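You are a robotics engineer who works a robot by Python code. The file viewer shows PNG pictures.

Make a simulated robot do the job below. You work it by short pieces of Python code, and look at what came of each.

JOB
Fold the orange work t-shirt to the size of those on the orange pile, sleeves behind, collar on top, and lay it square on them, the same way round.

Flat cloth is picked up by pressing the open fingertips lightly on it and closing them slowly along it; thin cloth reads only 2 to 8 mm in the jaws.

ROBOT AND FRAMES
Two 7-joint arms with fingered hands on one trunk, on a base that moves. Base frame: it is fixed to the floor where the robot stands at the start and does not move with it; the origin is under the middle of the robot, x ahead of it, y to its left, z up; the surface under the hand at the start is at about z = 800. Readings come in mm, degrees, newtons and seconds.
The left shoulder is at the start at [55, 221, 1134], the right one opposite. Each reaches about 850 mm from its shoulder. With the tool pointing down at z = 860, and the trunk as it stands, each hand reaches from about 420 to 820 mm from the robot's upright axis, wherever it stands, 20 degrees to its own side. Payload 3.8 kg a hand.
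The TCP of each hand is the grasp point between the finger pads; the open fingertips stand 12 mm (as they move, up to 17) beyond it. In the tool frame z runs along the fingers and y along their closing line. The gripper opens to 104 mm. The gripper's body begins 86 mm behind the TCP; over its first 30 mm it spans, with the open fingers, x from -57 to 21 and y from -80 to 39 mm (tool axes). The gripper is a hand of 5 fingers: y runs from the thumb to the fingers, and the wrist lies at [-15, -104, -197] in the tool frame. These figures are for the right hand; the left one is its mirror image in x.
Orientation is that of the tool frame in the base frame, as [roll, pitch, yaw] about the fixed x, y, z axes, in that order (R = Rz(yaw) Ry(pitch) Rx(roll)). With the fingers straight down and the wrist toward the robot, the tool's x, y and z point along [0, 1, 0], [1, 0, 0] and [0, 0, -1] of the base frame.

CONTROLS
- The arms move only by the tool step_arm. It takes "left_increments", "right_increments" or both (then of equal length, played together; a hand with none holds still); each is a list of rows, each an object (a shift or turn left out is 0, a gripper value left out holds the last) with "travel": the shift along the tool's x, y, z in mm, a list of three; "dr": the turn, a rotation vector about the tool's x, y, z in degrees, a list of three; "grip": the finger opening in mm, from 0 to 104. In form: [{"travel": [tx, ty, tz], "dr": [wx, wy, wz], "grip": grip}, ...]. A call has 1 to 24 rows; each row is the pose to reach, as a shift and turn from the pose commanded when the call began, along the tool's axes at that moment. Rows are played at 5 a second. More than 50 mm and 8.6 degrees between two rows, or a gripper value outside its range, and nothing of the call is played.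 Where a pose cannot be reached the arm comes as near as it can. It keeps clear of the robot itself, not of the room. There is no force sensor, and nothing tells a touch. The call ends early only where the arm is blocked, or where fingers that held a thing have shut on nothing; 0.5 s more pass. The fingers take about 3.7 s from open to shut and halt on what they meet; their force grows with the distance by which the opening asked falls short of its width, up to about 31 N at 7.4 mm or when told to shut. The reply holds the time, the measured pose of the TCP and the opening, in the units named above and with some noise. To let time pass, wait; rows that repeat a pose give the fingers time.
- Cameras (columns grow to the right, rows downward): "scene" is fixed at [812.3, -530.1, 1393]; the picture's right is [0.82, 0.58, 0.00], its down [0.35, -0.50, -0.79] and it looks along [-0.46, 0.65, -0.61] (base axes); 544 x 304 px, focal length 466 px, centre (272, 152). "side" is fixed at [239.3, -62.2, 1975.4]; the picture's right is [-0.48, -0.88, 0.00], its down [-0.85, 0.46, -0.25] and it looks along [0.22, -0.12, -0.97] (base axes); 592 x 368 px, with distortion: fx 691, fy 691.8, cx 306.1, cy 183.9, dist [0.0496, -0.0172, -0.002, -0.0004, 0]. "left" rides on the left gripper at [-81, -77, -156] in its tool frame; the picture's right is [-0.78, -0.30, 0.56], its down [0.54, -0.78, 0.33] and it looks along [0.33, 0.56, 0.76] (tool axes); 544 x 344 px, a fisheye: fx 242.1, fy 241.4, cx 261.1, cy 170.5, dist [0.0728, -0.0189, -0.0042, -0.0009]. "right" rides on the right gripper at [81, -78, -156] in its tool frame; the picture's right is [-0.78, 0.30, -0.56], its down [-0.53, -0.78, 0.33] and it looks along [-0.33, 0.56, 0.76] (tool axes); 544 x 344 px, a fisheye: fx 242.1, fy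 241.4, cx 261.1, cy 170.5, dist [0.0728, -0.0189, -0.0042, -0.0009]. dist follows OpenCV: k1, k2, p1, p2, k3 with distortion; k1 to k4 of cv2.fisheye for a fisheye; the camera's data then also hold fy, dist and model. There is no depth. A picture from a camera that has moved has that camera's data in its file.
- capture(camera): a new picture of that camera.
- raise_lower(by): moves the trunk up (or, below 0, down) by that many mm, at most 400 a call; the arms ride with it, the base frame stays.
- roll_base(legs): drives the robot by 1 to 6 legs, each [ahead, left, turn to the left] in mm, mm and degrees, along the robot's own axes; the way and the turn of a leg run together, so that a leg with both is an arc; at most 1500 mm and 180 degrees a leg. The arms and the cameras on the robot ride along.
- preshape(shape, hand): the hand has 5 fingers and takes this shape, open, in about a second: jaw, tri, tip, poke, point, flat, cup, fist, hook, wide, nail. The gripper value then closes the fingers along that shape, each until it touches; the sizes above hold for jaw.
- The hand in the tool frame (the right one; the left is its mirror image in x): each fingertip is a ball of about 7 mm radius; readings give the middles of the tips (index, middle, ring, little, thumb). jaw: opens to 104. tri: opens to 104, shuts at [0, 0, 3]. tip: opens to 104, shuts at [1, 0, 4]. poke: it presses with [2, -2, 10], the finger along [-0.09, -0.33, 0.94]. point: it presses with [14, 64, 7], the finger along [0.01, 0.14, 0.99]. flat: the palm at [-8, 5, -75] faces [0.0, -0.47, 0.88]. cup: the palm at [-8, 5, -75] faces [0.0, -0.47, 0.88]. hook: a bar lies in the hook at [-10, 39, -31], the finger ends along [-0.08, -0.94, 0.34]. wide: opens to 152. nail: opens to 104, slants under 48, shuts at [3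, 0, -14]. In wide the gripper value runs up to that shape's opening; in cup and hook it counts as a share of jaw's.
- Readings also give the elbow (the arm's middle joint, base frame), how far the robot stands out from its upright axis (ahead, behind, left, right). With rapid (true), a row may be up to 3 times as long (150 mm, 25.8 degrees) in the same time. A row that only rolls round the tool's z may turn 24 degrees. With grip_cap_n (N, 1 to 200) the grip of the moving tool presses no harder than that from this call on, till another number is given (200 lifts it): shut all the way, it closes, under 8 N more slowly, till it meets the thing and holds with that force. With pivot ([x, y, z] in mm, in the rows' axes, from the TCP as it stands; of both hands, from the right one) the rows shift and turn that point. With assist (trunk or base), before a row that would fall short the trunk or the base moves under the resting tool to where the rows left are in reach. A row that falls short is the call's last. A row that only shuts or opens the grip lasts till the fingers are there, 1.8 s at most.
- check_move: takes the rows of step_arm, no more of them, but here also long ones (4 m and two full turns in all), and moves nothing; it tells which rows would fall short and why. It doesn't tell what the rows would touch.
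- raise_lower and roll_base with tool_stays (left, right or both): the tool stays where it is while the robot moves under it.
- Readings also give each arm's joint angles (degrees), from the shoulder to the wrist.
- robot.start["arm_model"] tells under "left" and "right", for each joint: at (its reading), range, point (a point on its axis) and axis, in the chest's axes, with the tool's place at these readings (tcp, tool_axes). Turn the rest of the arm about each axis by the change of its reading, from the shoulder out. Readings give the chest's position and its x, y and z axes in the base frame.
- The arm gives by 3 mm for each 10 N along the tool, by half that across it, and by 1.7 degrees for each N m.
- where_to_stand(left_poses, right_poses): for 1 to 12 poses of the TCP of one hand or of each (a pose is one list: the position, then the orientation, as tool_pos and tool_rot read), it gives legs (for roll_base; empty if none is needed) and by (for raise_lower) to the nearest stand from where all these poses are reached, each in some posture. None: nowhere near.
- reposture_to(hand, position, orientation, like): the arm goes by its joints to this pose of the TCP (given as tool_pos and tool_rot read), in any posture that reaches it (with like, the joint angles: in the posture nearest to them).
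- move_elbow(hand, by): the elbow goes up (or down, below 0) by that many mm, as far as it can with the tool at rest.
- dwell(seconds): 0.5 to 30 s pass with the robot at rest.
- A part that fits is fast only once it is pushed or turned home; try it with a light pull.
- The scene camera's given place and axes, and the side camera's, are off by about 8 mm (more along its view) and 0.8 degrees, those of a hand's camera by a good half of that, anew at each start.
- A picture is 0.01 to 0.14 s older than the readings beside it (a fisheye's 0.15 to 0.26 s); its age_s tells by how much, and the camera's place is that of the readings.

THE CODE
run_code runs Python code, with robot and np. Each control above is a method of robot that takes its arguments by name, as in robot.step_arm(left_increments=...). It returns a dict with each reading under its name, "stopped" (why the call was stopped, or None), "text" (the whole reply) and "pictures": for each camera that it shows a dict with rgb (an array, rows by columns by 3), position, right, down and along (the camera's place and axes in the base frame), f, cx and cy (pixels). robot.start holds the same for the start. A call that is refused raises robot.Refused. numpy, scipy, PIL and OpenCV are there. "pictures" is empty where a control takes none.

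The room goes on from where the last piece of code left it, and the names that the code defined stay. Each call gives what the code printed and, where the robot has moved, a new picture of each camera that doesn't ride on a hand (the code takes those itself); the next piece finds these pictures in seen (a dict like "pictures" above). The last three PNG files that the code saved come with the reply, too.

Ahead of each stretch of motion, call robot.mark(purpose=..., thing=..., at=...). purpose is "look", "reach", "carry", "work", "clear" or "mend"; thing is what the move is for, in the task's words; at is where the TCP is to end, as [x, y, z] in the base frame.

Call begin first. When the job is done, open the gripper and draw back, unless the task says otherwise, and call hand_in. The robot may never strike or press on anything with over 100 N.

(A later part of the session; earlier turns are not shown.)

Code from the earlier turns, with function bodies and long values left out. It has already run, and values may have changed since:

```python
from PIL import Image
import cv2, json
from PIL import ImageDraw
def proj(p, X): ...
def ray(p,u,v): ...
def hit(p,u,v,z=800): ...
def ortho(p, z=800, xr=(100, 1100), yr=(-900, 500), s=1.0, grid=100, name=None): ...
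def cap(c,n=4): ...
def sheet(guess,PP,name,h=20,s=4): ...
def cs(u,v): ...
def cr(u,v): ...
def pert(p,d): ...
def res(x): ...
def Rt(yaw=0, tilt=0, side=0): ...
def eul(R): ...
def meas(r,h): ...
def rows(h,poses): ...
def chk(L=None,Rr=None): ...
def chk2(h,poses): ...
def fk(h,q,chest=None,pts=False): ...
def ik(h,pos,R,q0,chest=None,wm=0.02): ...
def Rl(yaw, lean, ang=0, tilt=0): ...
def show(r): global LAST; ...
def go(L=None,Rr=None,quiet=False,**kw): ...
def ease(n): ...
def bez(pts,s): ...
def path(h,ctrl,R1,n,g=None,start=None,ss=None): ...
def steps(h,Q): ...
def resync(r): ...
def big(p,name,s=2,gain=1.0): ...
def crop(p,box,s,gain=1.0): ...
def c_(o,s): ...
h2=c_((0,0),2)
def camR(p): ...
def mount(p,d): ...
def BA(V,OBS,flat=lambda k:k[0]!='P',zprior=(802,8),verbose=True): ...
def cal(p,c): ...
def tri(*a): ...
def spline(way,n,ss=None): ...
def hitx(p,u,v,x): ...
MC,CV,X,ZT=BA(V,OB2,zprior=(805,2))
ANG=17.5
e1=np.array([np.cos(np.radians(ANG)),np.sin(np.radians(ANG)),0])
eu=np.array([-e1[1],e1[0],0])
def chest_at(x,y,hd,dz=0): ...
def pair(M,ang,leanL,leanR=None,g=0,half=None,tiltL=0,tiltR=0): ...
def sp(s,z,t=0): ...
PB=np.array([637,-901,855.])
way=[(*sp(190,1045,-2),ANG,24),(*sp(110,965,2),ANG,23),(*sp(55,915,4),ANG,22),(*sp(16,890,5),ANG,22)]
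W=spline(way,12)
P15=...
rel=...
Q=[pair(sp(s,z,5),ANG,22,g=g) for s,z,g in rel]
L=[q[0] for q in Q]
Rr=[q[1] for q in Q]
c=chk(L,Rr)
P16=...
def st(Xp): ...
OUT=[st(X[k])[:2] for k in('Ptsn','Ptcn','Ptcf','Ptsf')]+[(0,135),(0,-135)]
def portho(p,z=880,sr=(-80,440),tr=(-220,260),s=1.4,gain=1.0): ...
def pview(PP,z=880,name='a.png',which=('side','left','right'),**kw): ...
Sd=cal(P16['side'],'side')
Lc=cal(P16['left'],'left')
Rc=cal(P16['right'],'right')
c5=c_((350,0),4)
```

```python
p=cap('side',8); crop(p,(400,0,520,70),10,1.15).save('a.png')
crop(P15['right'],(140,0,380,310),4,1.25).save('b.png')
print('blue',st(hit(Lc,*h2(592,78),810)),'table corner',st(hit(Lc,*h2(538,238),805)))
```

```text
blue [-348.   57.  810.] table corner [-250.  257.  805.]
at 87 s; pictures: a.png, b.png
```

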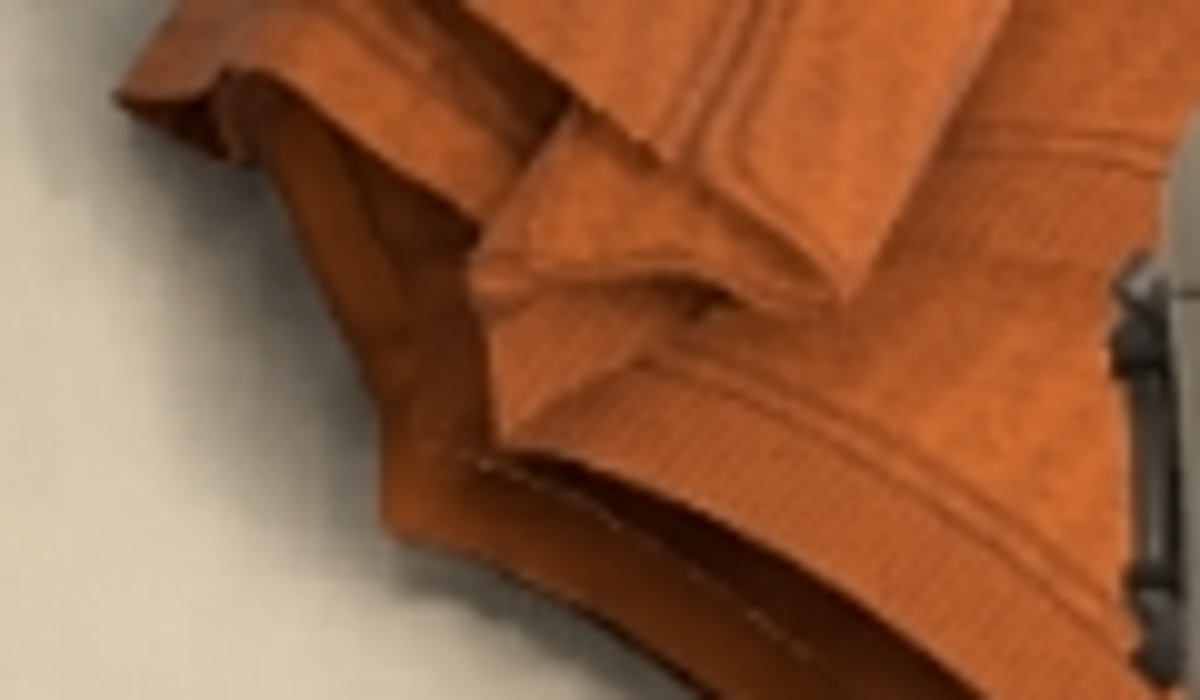

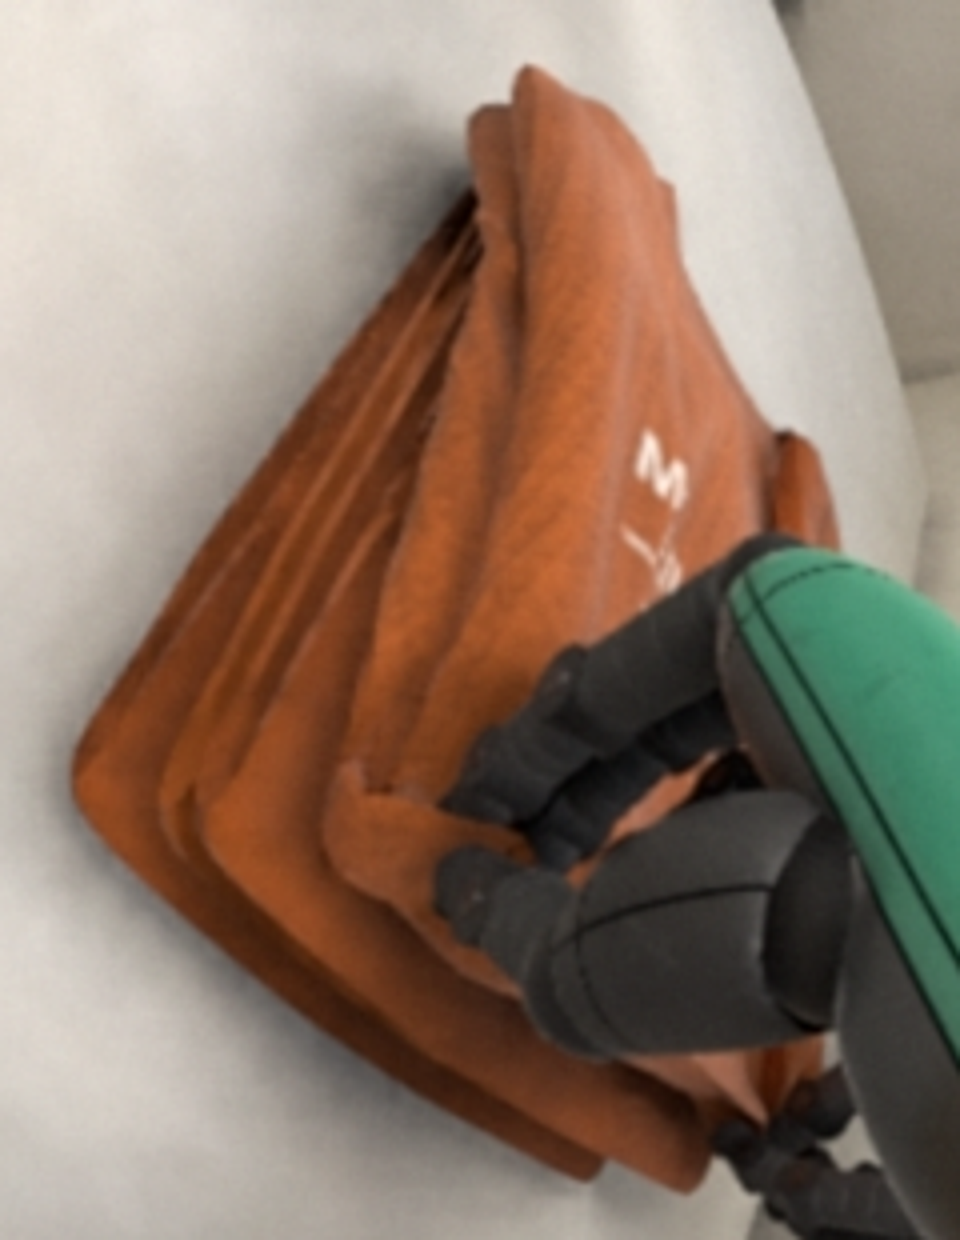

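```python
robot.mark(purpose='mend',thing='orange work t-shirt, pleat on the far shoulder',at=list(sp(272,940,30)))
L=path('left',[sp(200,1060,80),sp(272,1020,30),sp(272,940,30)],Rt(28,-10),18,45)
Rr=path('right',[sp(60,1075,-150),sp(10,1075,-190)],Rl(80,22,ANG),18,50)
print(steps('left',L),steps('right',Rr)); c=chk(L,Rr)
if 'every row' in c['text']:
    r=go(L,Rr)
    P17={c:cap(c,4) for c in ['side','left','right']}
    big(P17['left'],'l.png'); big(P17['right'],'r.png',2,1.3)
```

```text
(np.float64(17.162120686290674), np.float64(7.926182559222862)) (np.float64(11.575259169367069), np.float64(0.7588010218619691))
every row is in reach
left fingertips at the last pose, as now bent (base frame): [[614.0, -625.0, 931.0], [606.0, -610.0, 931.0], [598.0, -594.0, 935.0], [595.0, -579.0, 947.0], [554.0, -649.0, 943.0]]
right fingertips at the last pose, as now bent (base frame): [[445.0, -918.0, 1071.0], [460.0, -916.0, 1077.0], [475.0, -913.0, 1087.0], [484.0, -912.0, 1104.0], [459.0, -981.0, 1070.0]]
t 90.8 stopped None base [-9.4, -736.4, -10.0] chest [6.8, -739.4, 1141.8]
left [583.1, -633.8, 941.2] [-170.2, 0.0, 118.0] gap 45.1 err [-0.7 -1.2  1.2] q [83.9, 44.7, -68.5, 99.0, 53.4, -100.7, 83.8] elb [334.9, -385.0, 1088.1]
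   tips [[-6.1, 29.9, 4.6], [11.2, 30.3, 4.4], [28.3, 31.0, 0.0], [43.3, 31.8, -11.5], [0.4, -31.7, 3.3]]
right [453.4, -948.9, 1074.3] [176.2, 21.6, -172.8] gap 49.2 err [ 0.6 -0.3 -0.7] q [104.1, 58.8, -76.7, 102.1, 125.1, -71.2, -71.3] elb [138.1, -1225.9, 1159.0]
   tips [[6.3, 31.9, 3.9], [-11.2, 32.2, 3.8], [-27.7, 33.6, -0.2], [-42.7, 35.8, -12.6], [0.5, -32.7, 3.0]]
at 91 s; pictures: scene, side, l.png, r.png
```

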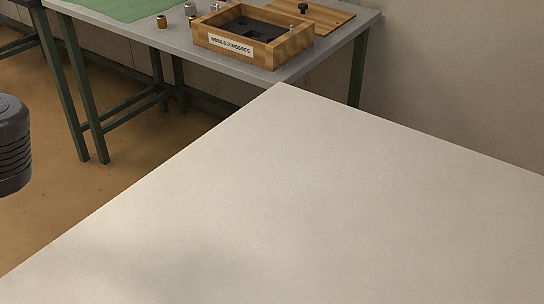

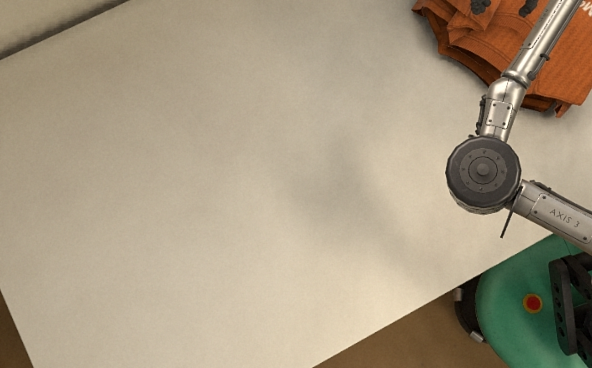

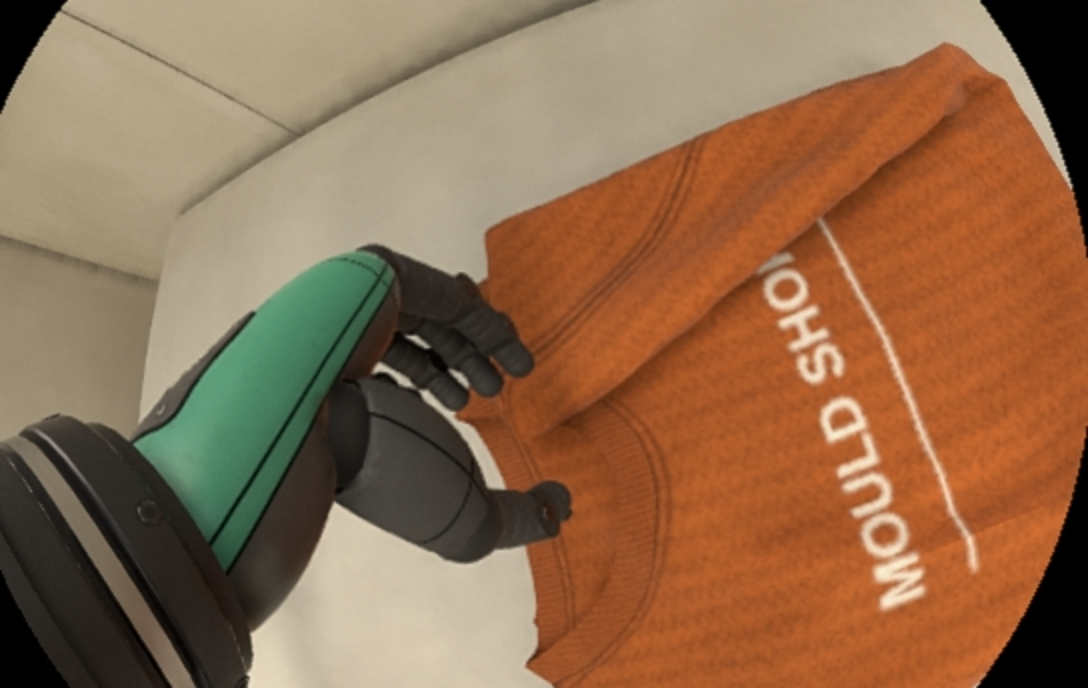

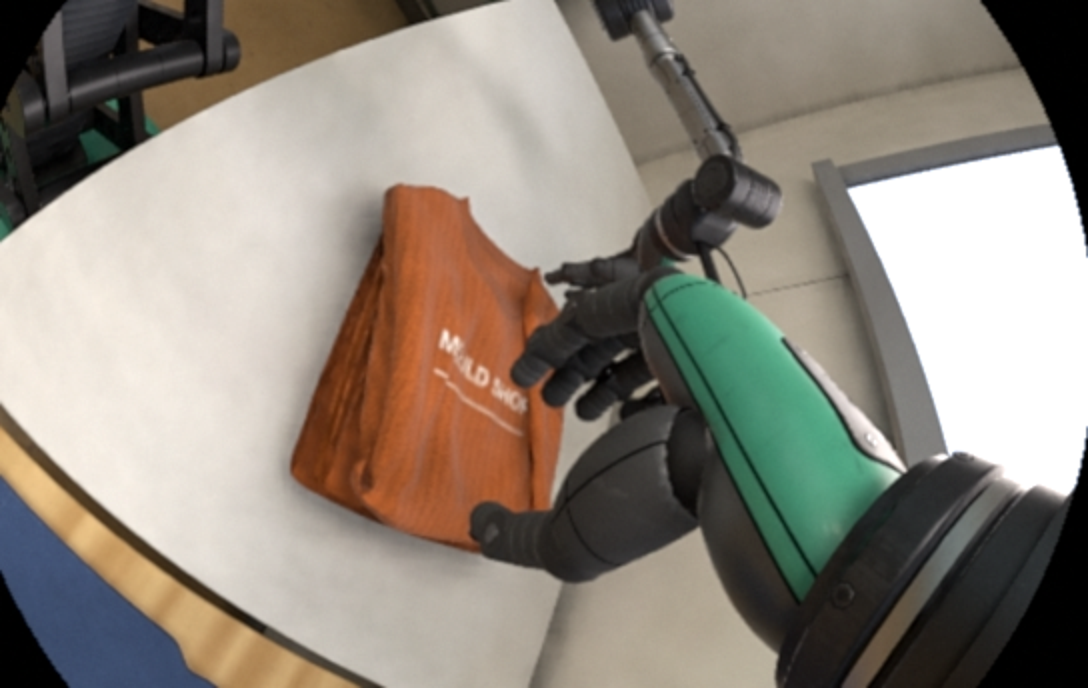

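```python
from scipy import ndimage as ndi
import matplotlib; matplotlib.use('Agg'); import matplotlib.pyplot as plt
def heightmap(pa,pb,sr=(-20,380),tr=(-190,200),zs=np.arange(840,925,1.5),win=9,name='a.png',blur=2.5):
    ts=np.arange(tr[1],tr[0],-1.); ss=np.arange(sr[1],sr[0],-1.)
    S_,T_=np.meshgrid(ss,ts); Wd=PB+S_[...,None]*eu+T_[...,None]*e1
    G=[]
    for p in(pa,pb):
        g=np.log(p['rgb'].astype(np.float32).mean(2)+5); G.append(g)
    sc=[]
    for z in zs:
        Wd[...,2]=z; I=[]
        for p,g in zip((pa,pb),G):
            uv=proj(p,Wd).astype(np.float32); i=cv2.remap(g,uv[...,0],uv[...,1],cv2.INTER_LINEAR)
            i=cv2.GaussianBlur(i,(0,0),1.0); I.append(i-cv2.GaussianBlur(i,(0,0),4))
        f=lambda a:cv2.GaussianBlur(a,(0,0),win)
        sc.append(f(I[0]*I[1])/np.sqrt(f(I[0]**2)*f(I[1]**2)+1e-12))
    sc=np.array(sc); H=zs[sc.argmax(0)]; Q=sc.max(0); H=np.where(Q>0.45,H,np.nan)
    plt.figure(figsize=(11,9)); plt.imshow(H,extent=(sr[1],sr[0],tr[0],tr[1]),cmap='turbo'); plt.colorbar(); plt.grid(); plt.tight_layout(); plt.savefig(name,dpi=85); plt.close()
    return ss,ts,H
La=cal(P16['left'],'left'); Lb=cal(P17['left'],'left')
ss,ts,H=heightmap(La,Lb,win=6)
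for s in(290,270,250,220,180,130,60):
    j=np.argmin(abs(ss-s)); print(s,[(t,H[np.argmin(abs(ts-t)),j]) for t in range(-20,160,15)].__repr__().replace('np.float64',''))
portho(Lb,885,s=2,gain=1.15,sr=(0,400),tr=(-150,220)).save('b.png')
```

```text
Traceback (most recent call last):
  File "code46", line 3, in <module>
    import matplotlib; matplotlib.use('Agg'); import matplotlib.pyplot as plt
    ^^^^^^^^^^^^^^^^^
ModuleNotFoundError: No module named 'matplotlib'
at 91 s; pictures: none, as the robot has not moved
```

```python
def heightmap(pa,pb,sr=(-20,380),tr=(-190,200),zs=np.arange(840,925,1.5),win=6,name='a.png'):
    ts=np.arange(tr[1],tr[0],-1.); ss=np.arange(sr[1],sr[0],-1.)
    S_,T_=np.meshgrid(ss,ts); Wd=PB+S_[...,None]*eu+T_[...,None]*e1
    G=[np.log(p['rgb'].astype(np.float32).mean(2)+5) for p in(pa,pb)]
    sc=[]
    for z in zs:
        Wd[...,2]=z; I=[]
        for p,g in zip((pa,pb),G):
            uv=proj(p,Wd).astype(np.float32); i=cv2.remap(g,uv[...,0],uv[...,1],cv2.INTER_LINEAR)
            i=cv2.GaussianBlur(i,(0,0),1.0); I.append(i-cv2.GaussianBlur(i,(0,0),4))
        f=lambda a:cv2.GaussianBlur(a,(0,0),win)
        sc.append(f(I[0]*I[1])/np.sqrt(f(I[0]**2)*f(I[1]**2)+1e-12))
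    sc=np.array(sc); H=zs[sc.argmax(0)]; Q=sc.max(0)
    c=cv2.applyColorMap(((H-zs[0])/(zs[-1]-zs[0])*255).astype(np.uint8),cv2.COLORMAP_TURBO)[...,::-1].copy(); c[Q<0.45]=0
    im=Image.fromarray(c).resize((c.shape[1]*3,c.shape[0]*3),Image.NEAREST); d=ImageDraw.Draw(im)
    for i in range(10,len(ts),20):
        d.text((0,i*3),str(int(ts[i])),fill=(255,255,255))
        for j in range(20,len(ss),20):
            if i==10: d.text((j*3,0),str(int(ss[j])),fill=(255,255,255))
            if Q[i,j]>.45: d.text((j*3-8,i*3-4),str(int(H[i,j])),fill=(0,0,0))
    im.save(name); return ss,ts,np.where(Q>.45,H,np.nan)
La=cal(P16['left'],'left'); Lb=cal(P17['left'],'left')
ss,ts,H=heightmap(La,Lb)
portho(Lb,885,s=2,gain=1.15,sr=(0,400),tr=(-150,220)).save('b.png')
```

```text
at 91 s; pictures: a.png, b.png
```

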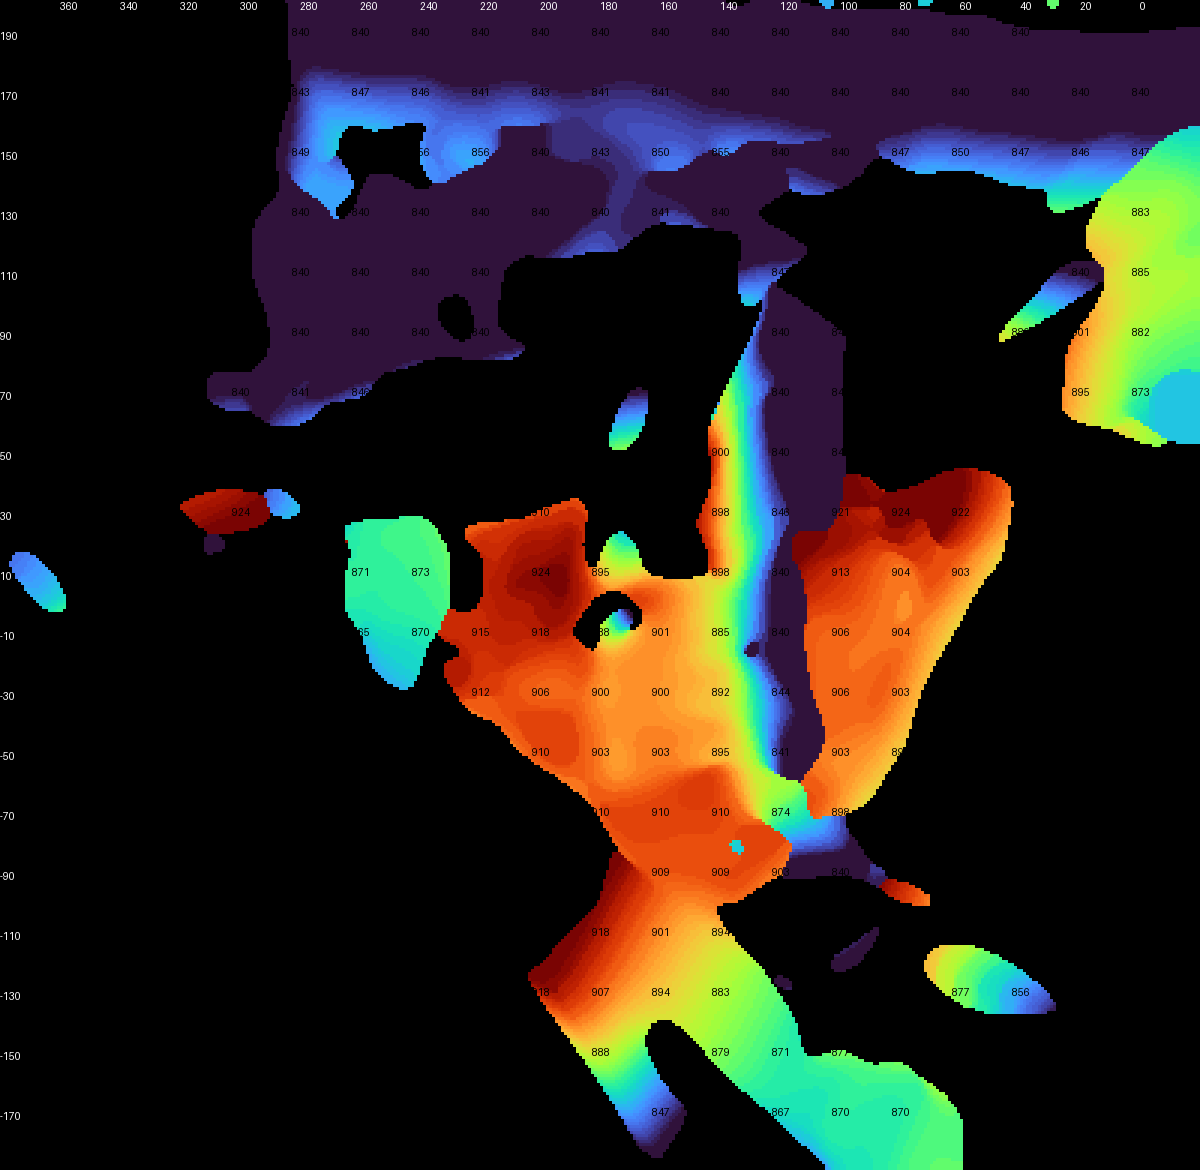

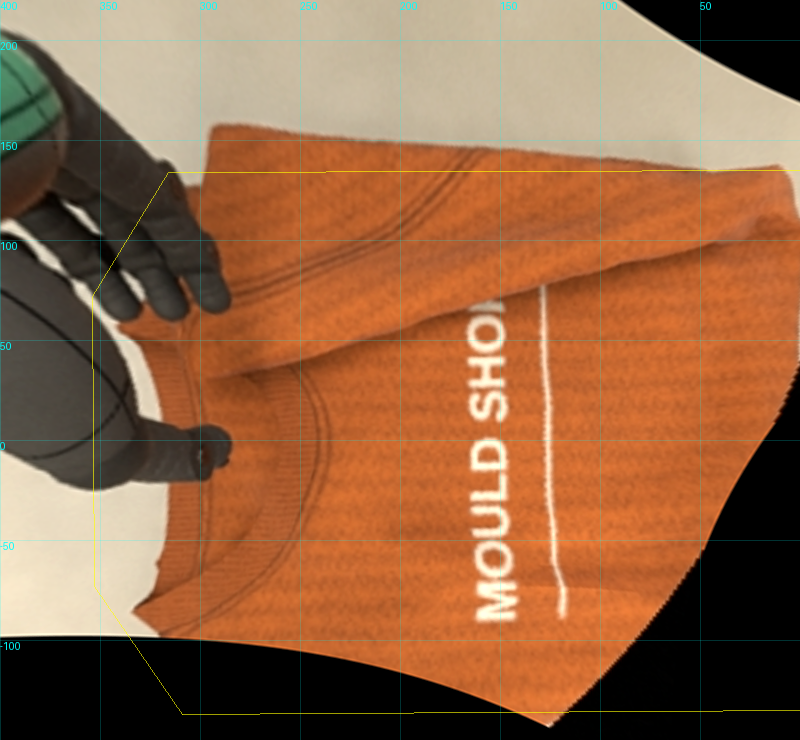

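```python
c10=c_((400,0),10)
for nm,a in dict(bandtip=((Lb,h2(533,438)),(Sd,c10(845,300)),(La,h2(982,648))),seamridge=((Lb,h2(606,397)),(Sd,c10(960,145)),(La,h2(941,566))),collarN=((Lb,h2(527,666)),(Sd,c5(682,385))),collarF=((Lb,h2(457,415)),(Sd,c10(505,445))),armseam_out=((Lb,h2(700,140)),(La,h2(722,511))),sleevecorner=((Lb,h2(487,232)),(cal(P16['right'],'right'),h2(551,408))),lineF=((Lb,h2(820,220)),(La,h2(779,411))),lineN=((Lb,h2(975,572)),(La,h2(984,212)))).items():
    Xp,e=tri(*a); print(nm,st(Xp),e)
```

```text
bandtip [304.  32. 882.] [array([-5.3,  0.7]), array([-1.1, -0.5]), array([ 0.9, -6.3])]
seamridge [258.  40. 869.] [array([-0.3,  1.3]), array([-1.3, -1.5]), array([ 1.6, -1.4])]
collarN [347. -92. 866.] [array([-0.2, -0.5]), array([0.3, 0.1])]
collarF [354.  60. 865.] [array([0.5, 1.8]), array([-0.8, -1. ])]
armseam_out [153. 208. 791.] [array([-0.3,  0.5]), array([-0.4, -0.2])]
sleevecorner [295. 155. 884.] [array([-1.1,  1.4]), array([-0.,  1.])]
lineF [ 69. 175. 632.] [array([-0.5, -0.6]), array([ 0.5, -0.5])]
lineN [126. -82. 905.] [array([-1.2,  0.4]), array([-0.6, -0.8])]
at 91 s; pictures: none, as the robot has not moved
```

```python
robot.mark(purpose='mend',thing='orange work t-shirt, pleat on the far shoulder',at=list(sp(279,887,98)))
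pts=[(271,920,28),(270,902,27),(270,893,28),(271,891,38),(273,890,54),(275,889,70),(277,888,86),(278,887,98)]
L=[(sp(s,z,t),Rt(28,-12),45) for s,z,t in pts]
r=go(L,None)
P18={c:cap(c,3) for c in ['side','left','right']}
big(P18['left'],'l.png'); crop(P18['side'],(400,0,592,130),6,1.15).save('s.png'); portho(cal(P18['left'],'left'),878,s=2,gain=1.15,sr=(0,400),tr=(-150,240)).save('b.png')
```

```text
t 92.8 stopped None base [-9.4, -736.4, -10.0] chest [7.4, -739.4, 1140.2]
left [646.2, -607.8, 888.3] [-167.8, -0.2, 117.9] gap 45.1 err [-0.7 -1.4  1.3] q [82.3, 40.8, -70.5, 80.9, 52.3, -89.6, 74.0] elb [343.0, -401.9, 1075.1]
   tips [[-6.4, 28.9, 4.2], [11.1, 28.7, 3.4], [27.8, 29.8, -0.6], [43.3, 31.8, -11.5], [0.4, -31.7, 3.3]]
right [453.5, -949.0, 1074.8] [176.2, 21.6, -172.8] gap 49.2 err [ 0.7 -0.4 -0.2] q [104.4, 58.7, -76.6, 102.0, 125.2, -71.5, -71.2] elb [138.0, -1225.9, 1158.0]
   tips [[6.3, 31.9, 3.9], [-11.2, 32.2, 3.8], [-27.7, 33.6, -0.2], [-42.7, 35.8, -12.6], [0.5, -32.7, 3.0]]
at 93 s; pictures: scene, side, l.png, s.png, b.png
```

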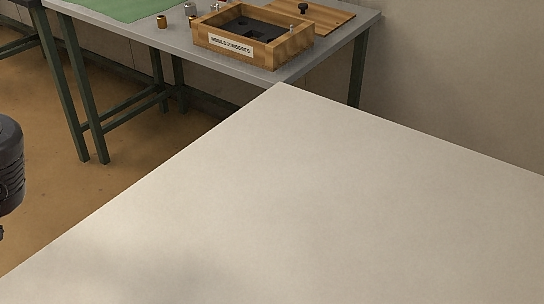

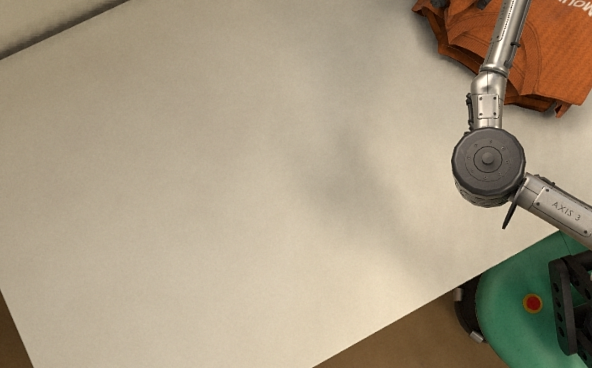

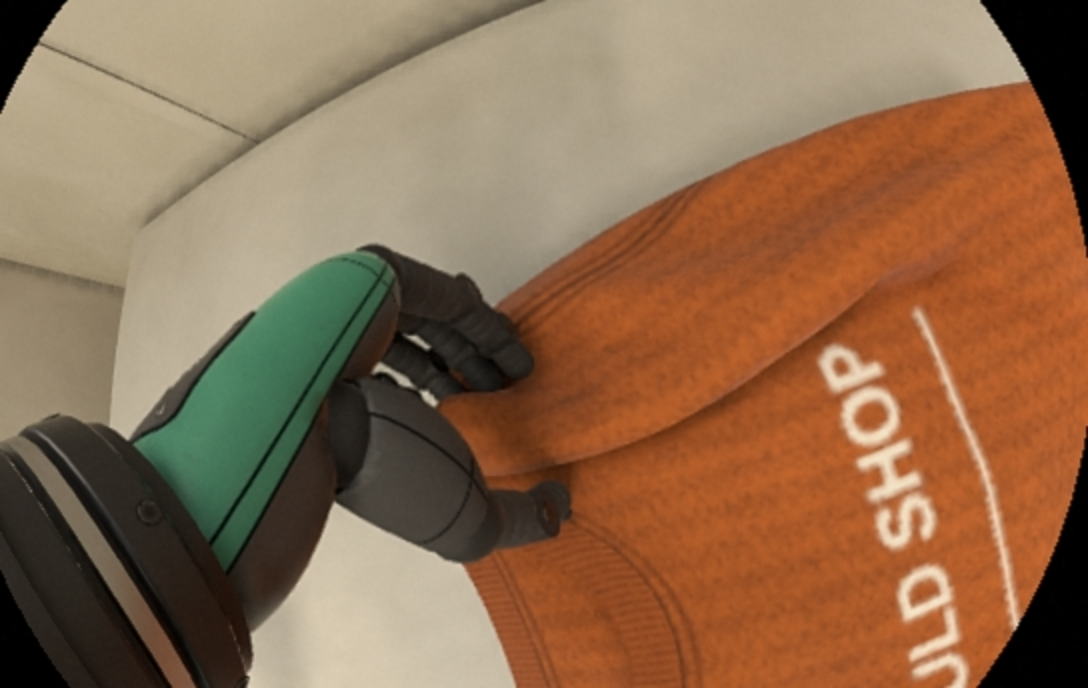

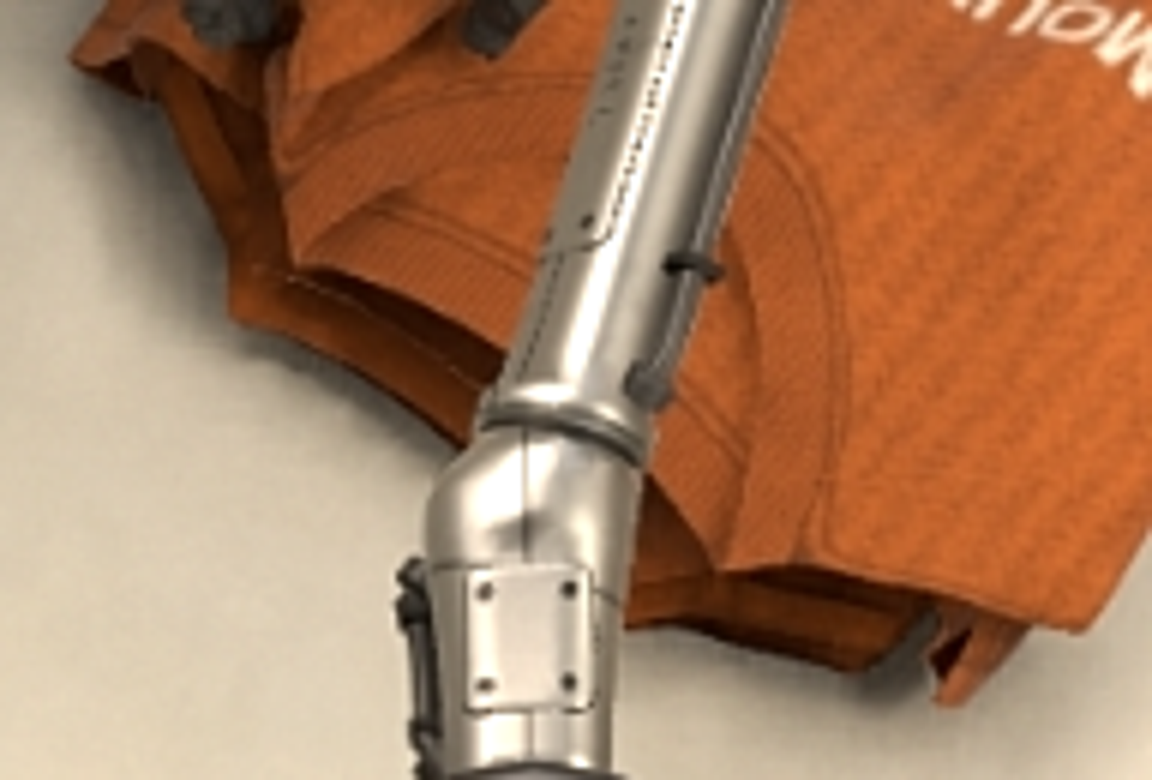

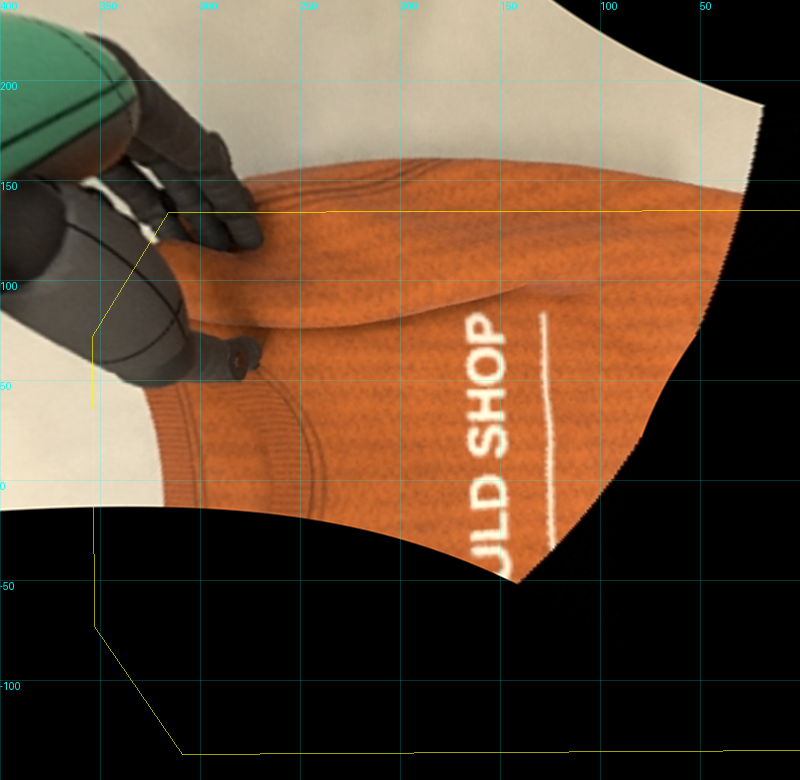

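```python
robot.mark(purpose='mend',thing='orange work t-shirt, far shoulder fold',at=list(sp(294,884,95)))
L=[(sp(279,897,99),Rt(27,-10),41),(sp(284,906,96),Rt(25,-7),36),(sp(290,908,89),Rt(22,-3),31),(sp(294,903,84),Rt(20,0),27),(sp(294,893,83),Rt(20,0),27),(sp(294,886,83),Rt(20,0),27),(sp(294,883.5,83),Rt(20,0),27)]
L+=[(sp(294,883.5,83+min(11,(27-g)/2)),Rt(20,0),g) for g in(22.5,18,13.5,9,4.5,0,0,0)]
r=go(L,None)
big(cap('left',2),'l0.png')
L=[(sp(293,z,t),Rt(20,0),0) for z,t in((890,93),(902,90),(916,85))]
r=go(L,None)
P19={c:cap(c,3) for c in ['side','left','right']}
big(P19['left'],'l.png'); crop(P19['side'],(400,0,592,130),6,1.15).save('s.png')
```

```text
t 96.9 stopped None base [-9.4, -736.4, -10.0] chest [8.3, -739.4, 1138.0]
left [637.6, -593.7, 884.7] [179.9, -0.1, 110.1] gap 2.2 err [-0.6 -1.4  1.2] q [80.8, 49.5, -74.6, 96.1, 42.5, -83.1, 76.3] elb [320.9, -364.1, 1073.0]
   tips [[-7.1, 9.8, 4.0], [10.7, 8.5, 4.2], [27.4, 3.5, 0.0], [42.6, 6.5, -12.5], [0.3, -3.8, 0.4]]
right [453.5, -949.0, 1074.7] [176.2, 21.6, -172.8] gap 49.2 err [ 0.7 -0.4 -0.3] q [105.9, 58.8, -77.9, 102.0, 126.0, -71.2, -71.3] elb [138.0, -1226.1, 1158.9]
   tips [[6.3, 31.9, 3.9], [-11.2, 32.2, 3.8], [-27.7, 33.6, -0.2], [-42.7, 35.8, -12.6], [0.5, -32.7, 3.0]]
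t 98.4 stopped None base [-9.4, -736.4, -10.0] chest [8.4, -739.4, 1138.0]
left [628.8, -597.3, 916.9] [179.9, -0.1, 110.0] gap 2.2 err [-1.2 -1.3  0.9] q [83.0, 50.0, -72.5, 98.9, 44.5, -87.4, 75.6] elb [322.0, -361.9, 1081.9]
   tips [[-3.5, 11.0, 3.4], [12.0, 9.0, 4.1], [27.4, 3.5, 0.0], [43.1, 4.8, -12.4], [1.7, -4.0, 1.5]]
right [453.7, -949.0, 1074.6] [176.2, 21.6, -172.8] gap 49.2 err [ 0.9 -0.4 -0.4] q [105.9, 58.8, -77.9, 102.0, 126.0, -71.2, -71.3] elb [138.0, -1226.1, 1158.9]
   tips [[6.3, 31.9, 3.9], [-11.2, 32.2, 3.8], [-27.7, 33.6, -0.2], [-42.7, 35.8, -12.6], [0.5, -32.7, 3.0]]
at 98 s; pictures: scene, side, l0.png, l.png, s.png
```

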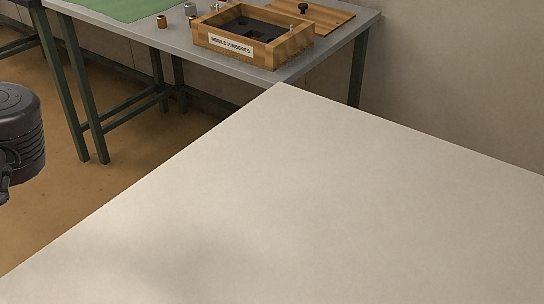

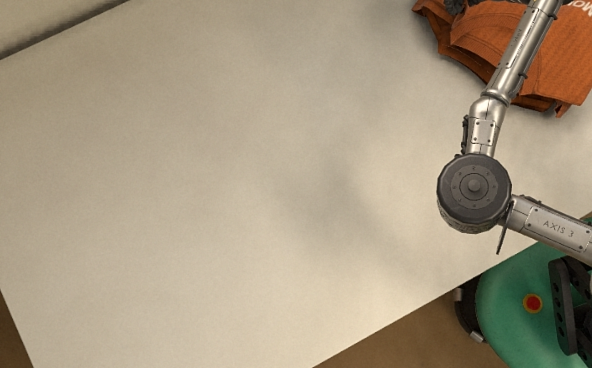

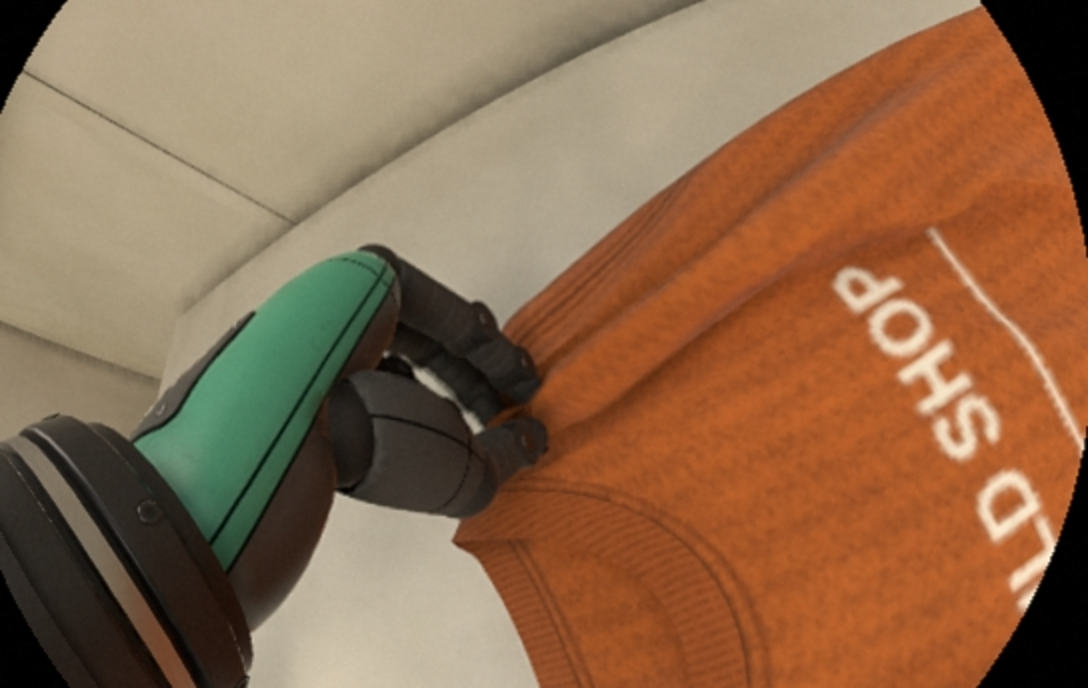

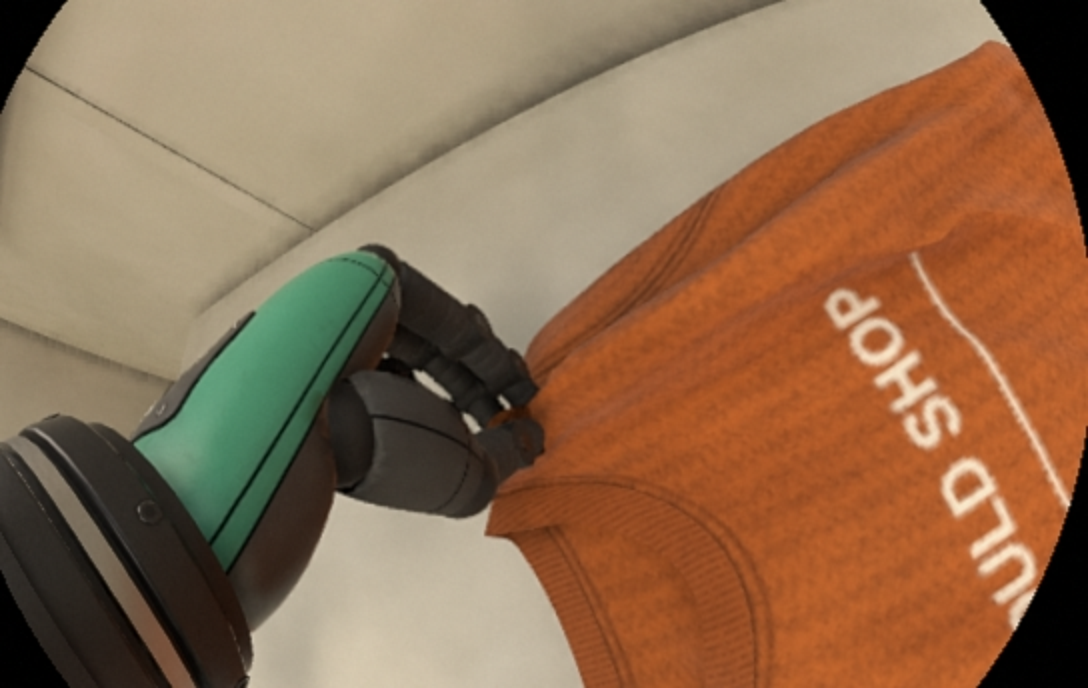

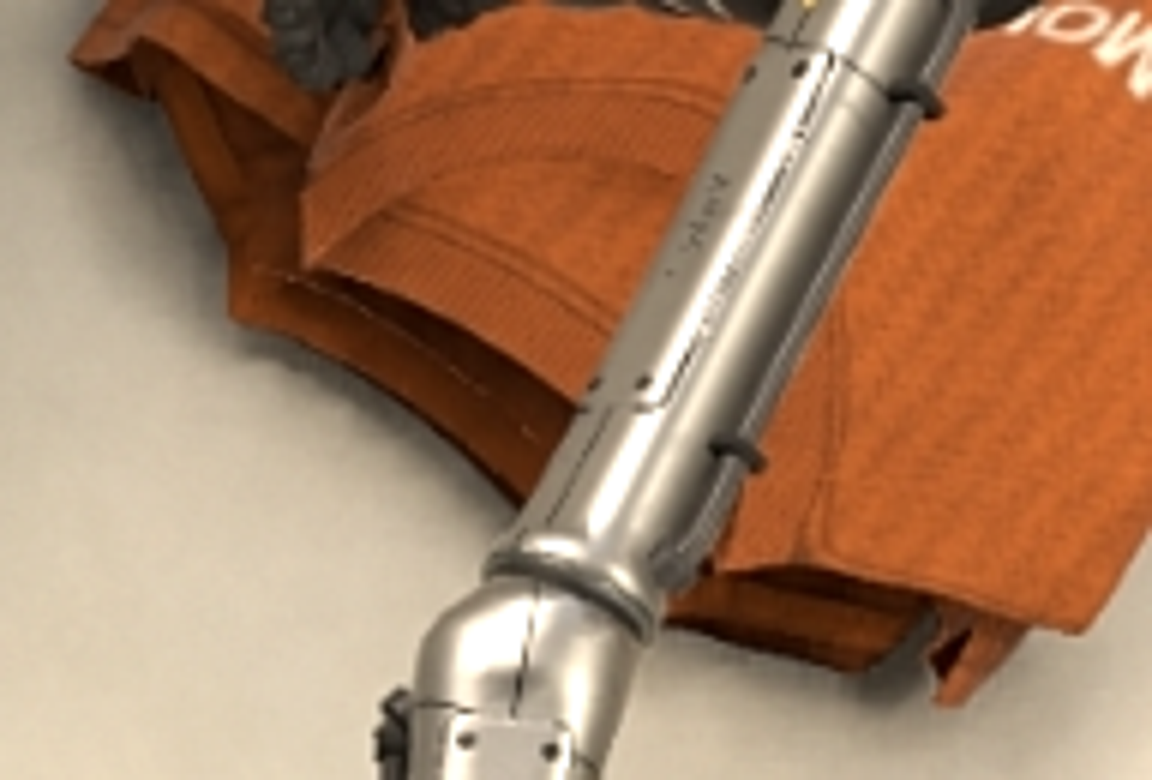

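```python
W=spline([(*sp(293,916,85),20,0),(*sp(275,965,50),24,5),(*sp(245,1012,15),30,10),(*sp(222,1036,-5),35,14)],11)
L=[(w[:3],Rt(w[3],w[4]),0) for w in W]
c=chk(L,None)
if 'every row' in c['text']:
    r=go(L,None)
    P20={c:cap(c,3) for c in ['side','left','right']}
    big(P20['left'],'l.png'); crop(P20['side'],(400,0,592,130),6,1.15).save('s.png'); big(P20['right'],'r.png',2,1.3)
```

```text
every row is in reach
left fingertips at the last pose, as now bent (base frame): [[577.0, -689.0, 1036.0], [566.0, -677.0, 1035.0], [552.0, -667.0, 1038.0], [542.0, -656.0, 1050.0], [562.0, -693.0, 1035.0]]
t 101.1 stopped None base [-9.4, -736.4, -10.0] chest [7.6, -739.2, 1139.5]
left [564.7, -691.7, 1036.9] [165.9, -0.2, 125.0] gap 2.2 err [-0.8 -0.9  0.9] q [106.1, 32.2, -86.6, 104.4, 48.4, -115.1, 103.8] elb [364.1, -445.9, 1168.1]
   tips [[-3.5, 11.0, 3.4], [12.0, 9.0, 4.1], [27.4, 3.5, 0.0], [43.1, 4.8, -12.4], [1.7, -4.0, 1.5]]
right [453.4, -948.8, 1074.7] [176.2, 21.6, -172.8] gap 49.2 err [ 0.6 -0.2 -0.3] q [105.7, 58.8, -78.0, 102.0, 125.9, -71.0, -71.5] elb [138.0, -1226.0, 1160.1]
   tips [[6.3, 31.9, 3.9], [-11.2, 32.2, 3.8], [-27.7, 33.6, -0.2], [-42.7, 35.8, -12.6], [0.5, -32.7, 3.0]]
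at 101 s; pictures: scene, side, l.png, s.png, r.png
```

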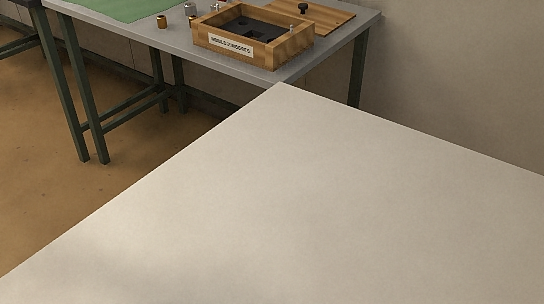

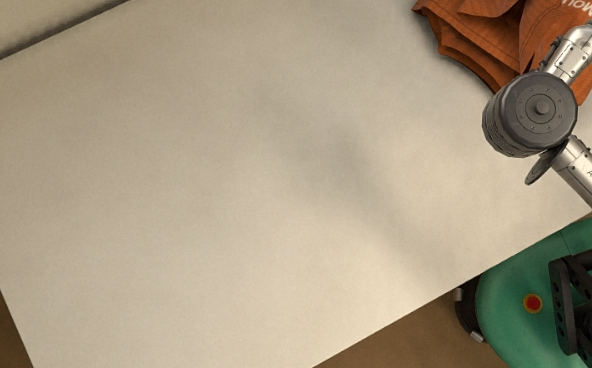

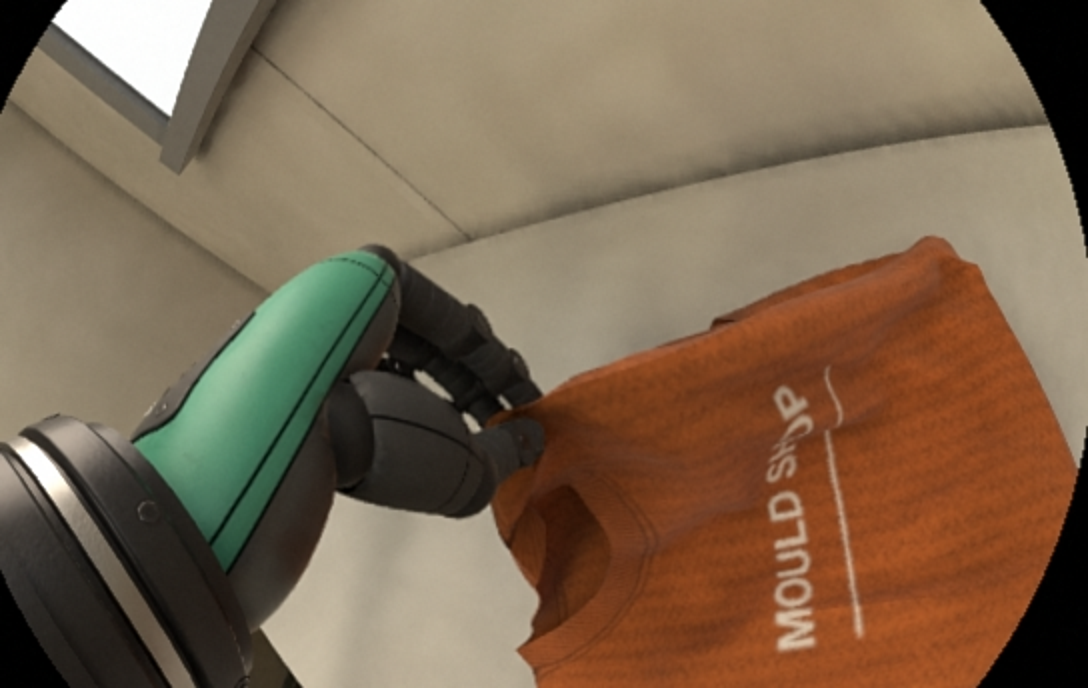

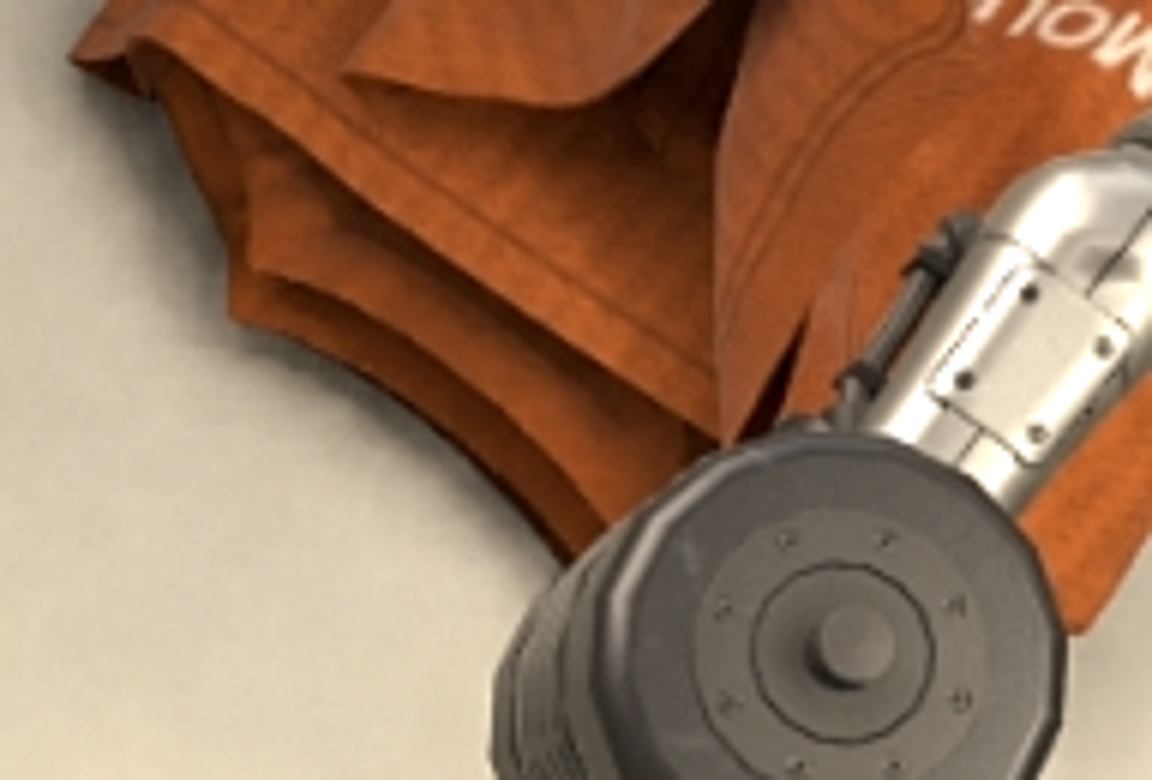

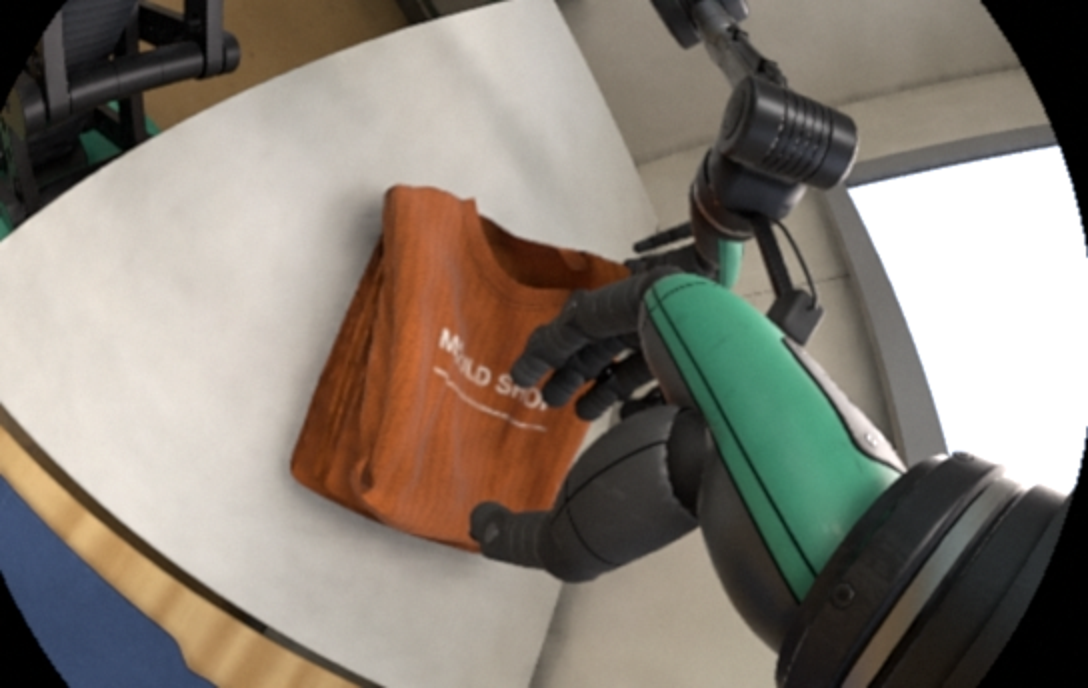

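```python
W=spline([(*sp(222,1036,-5),35,14),(*sp(236,995,20),32,10),(*sp(258,945,58),27,5),(*sp(280,908,92),22,0),(*sp(294,892,118),19,-3)],13)
L=[(w[:3],Rt(w[3],w[4]),0) for w in W]
robot.mark(purpose='mend',thing='orange work t-shirt, far shoulder fold',at=list(sp(294,892,118)))
r=go(L,None)
P21={c:cap(c,3) for c in ['side','left','right']}
big(P21['left'],'l.png'); crop(P21['side'],(400,0,592,130),6,1.15).save('s.png'); pview(P21,872)
```

```text
t 104.6 stopped None base [-9.4, -736.4, -10.0] chest [7.6, -739.5, 1139.8]
left [660.5, -586.1, 893.2] [-177.2, 0.0, 108.9] gap 2.2 err [-0.6 -1.   1.2] q [97.4, 48.2, -94.1, 88.0, 56.1, -73.8, 75.2] elb [333.1, -372.1, 1126.0]
   tips [[-3.5, 11.0, 3.4], [12.0, 9.0, 4.1], [27.9, 2.8, 0.8], [43.1, 4.8, -12.4], [1.7, -4.0, 1.5]]
right [453.5, -949.2, 1074.7] [176.2, 21.6, -172.8] gap 49.2 err [ 0.7 -0.6 -0.3] q [105.6, 58.9, -78.0, 102.0, 125.9, -71.0, -71.5] elb [137.0, -1226.1, 1160.0]
   tips [[6.3, 31.9, 3.9], [-11.2, 32.2, 3.8], [-27.7, 33.6, -0.2], [-42.7, 35.8, -12.6], [0.5, -32.7, 3.0]]
at 105 s; pictures: scene, side, l.png, s.png, a.png
```

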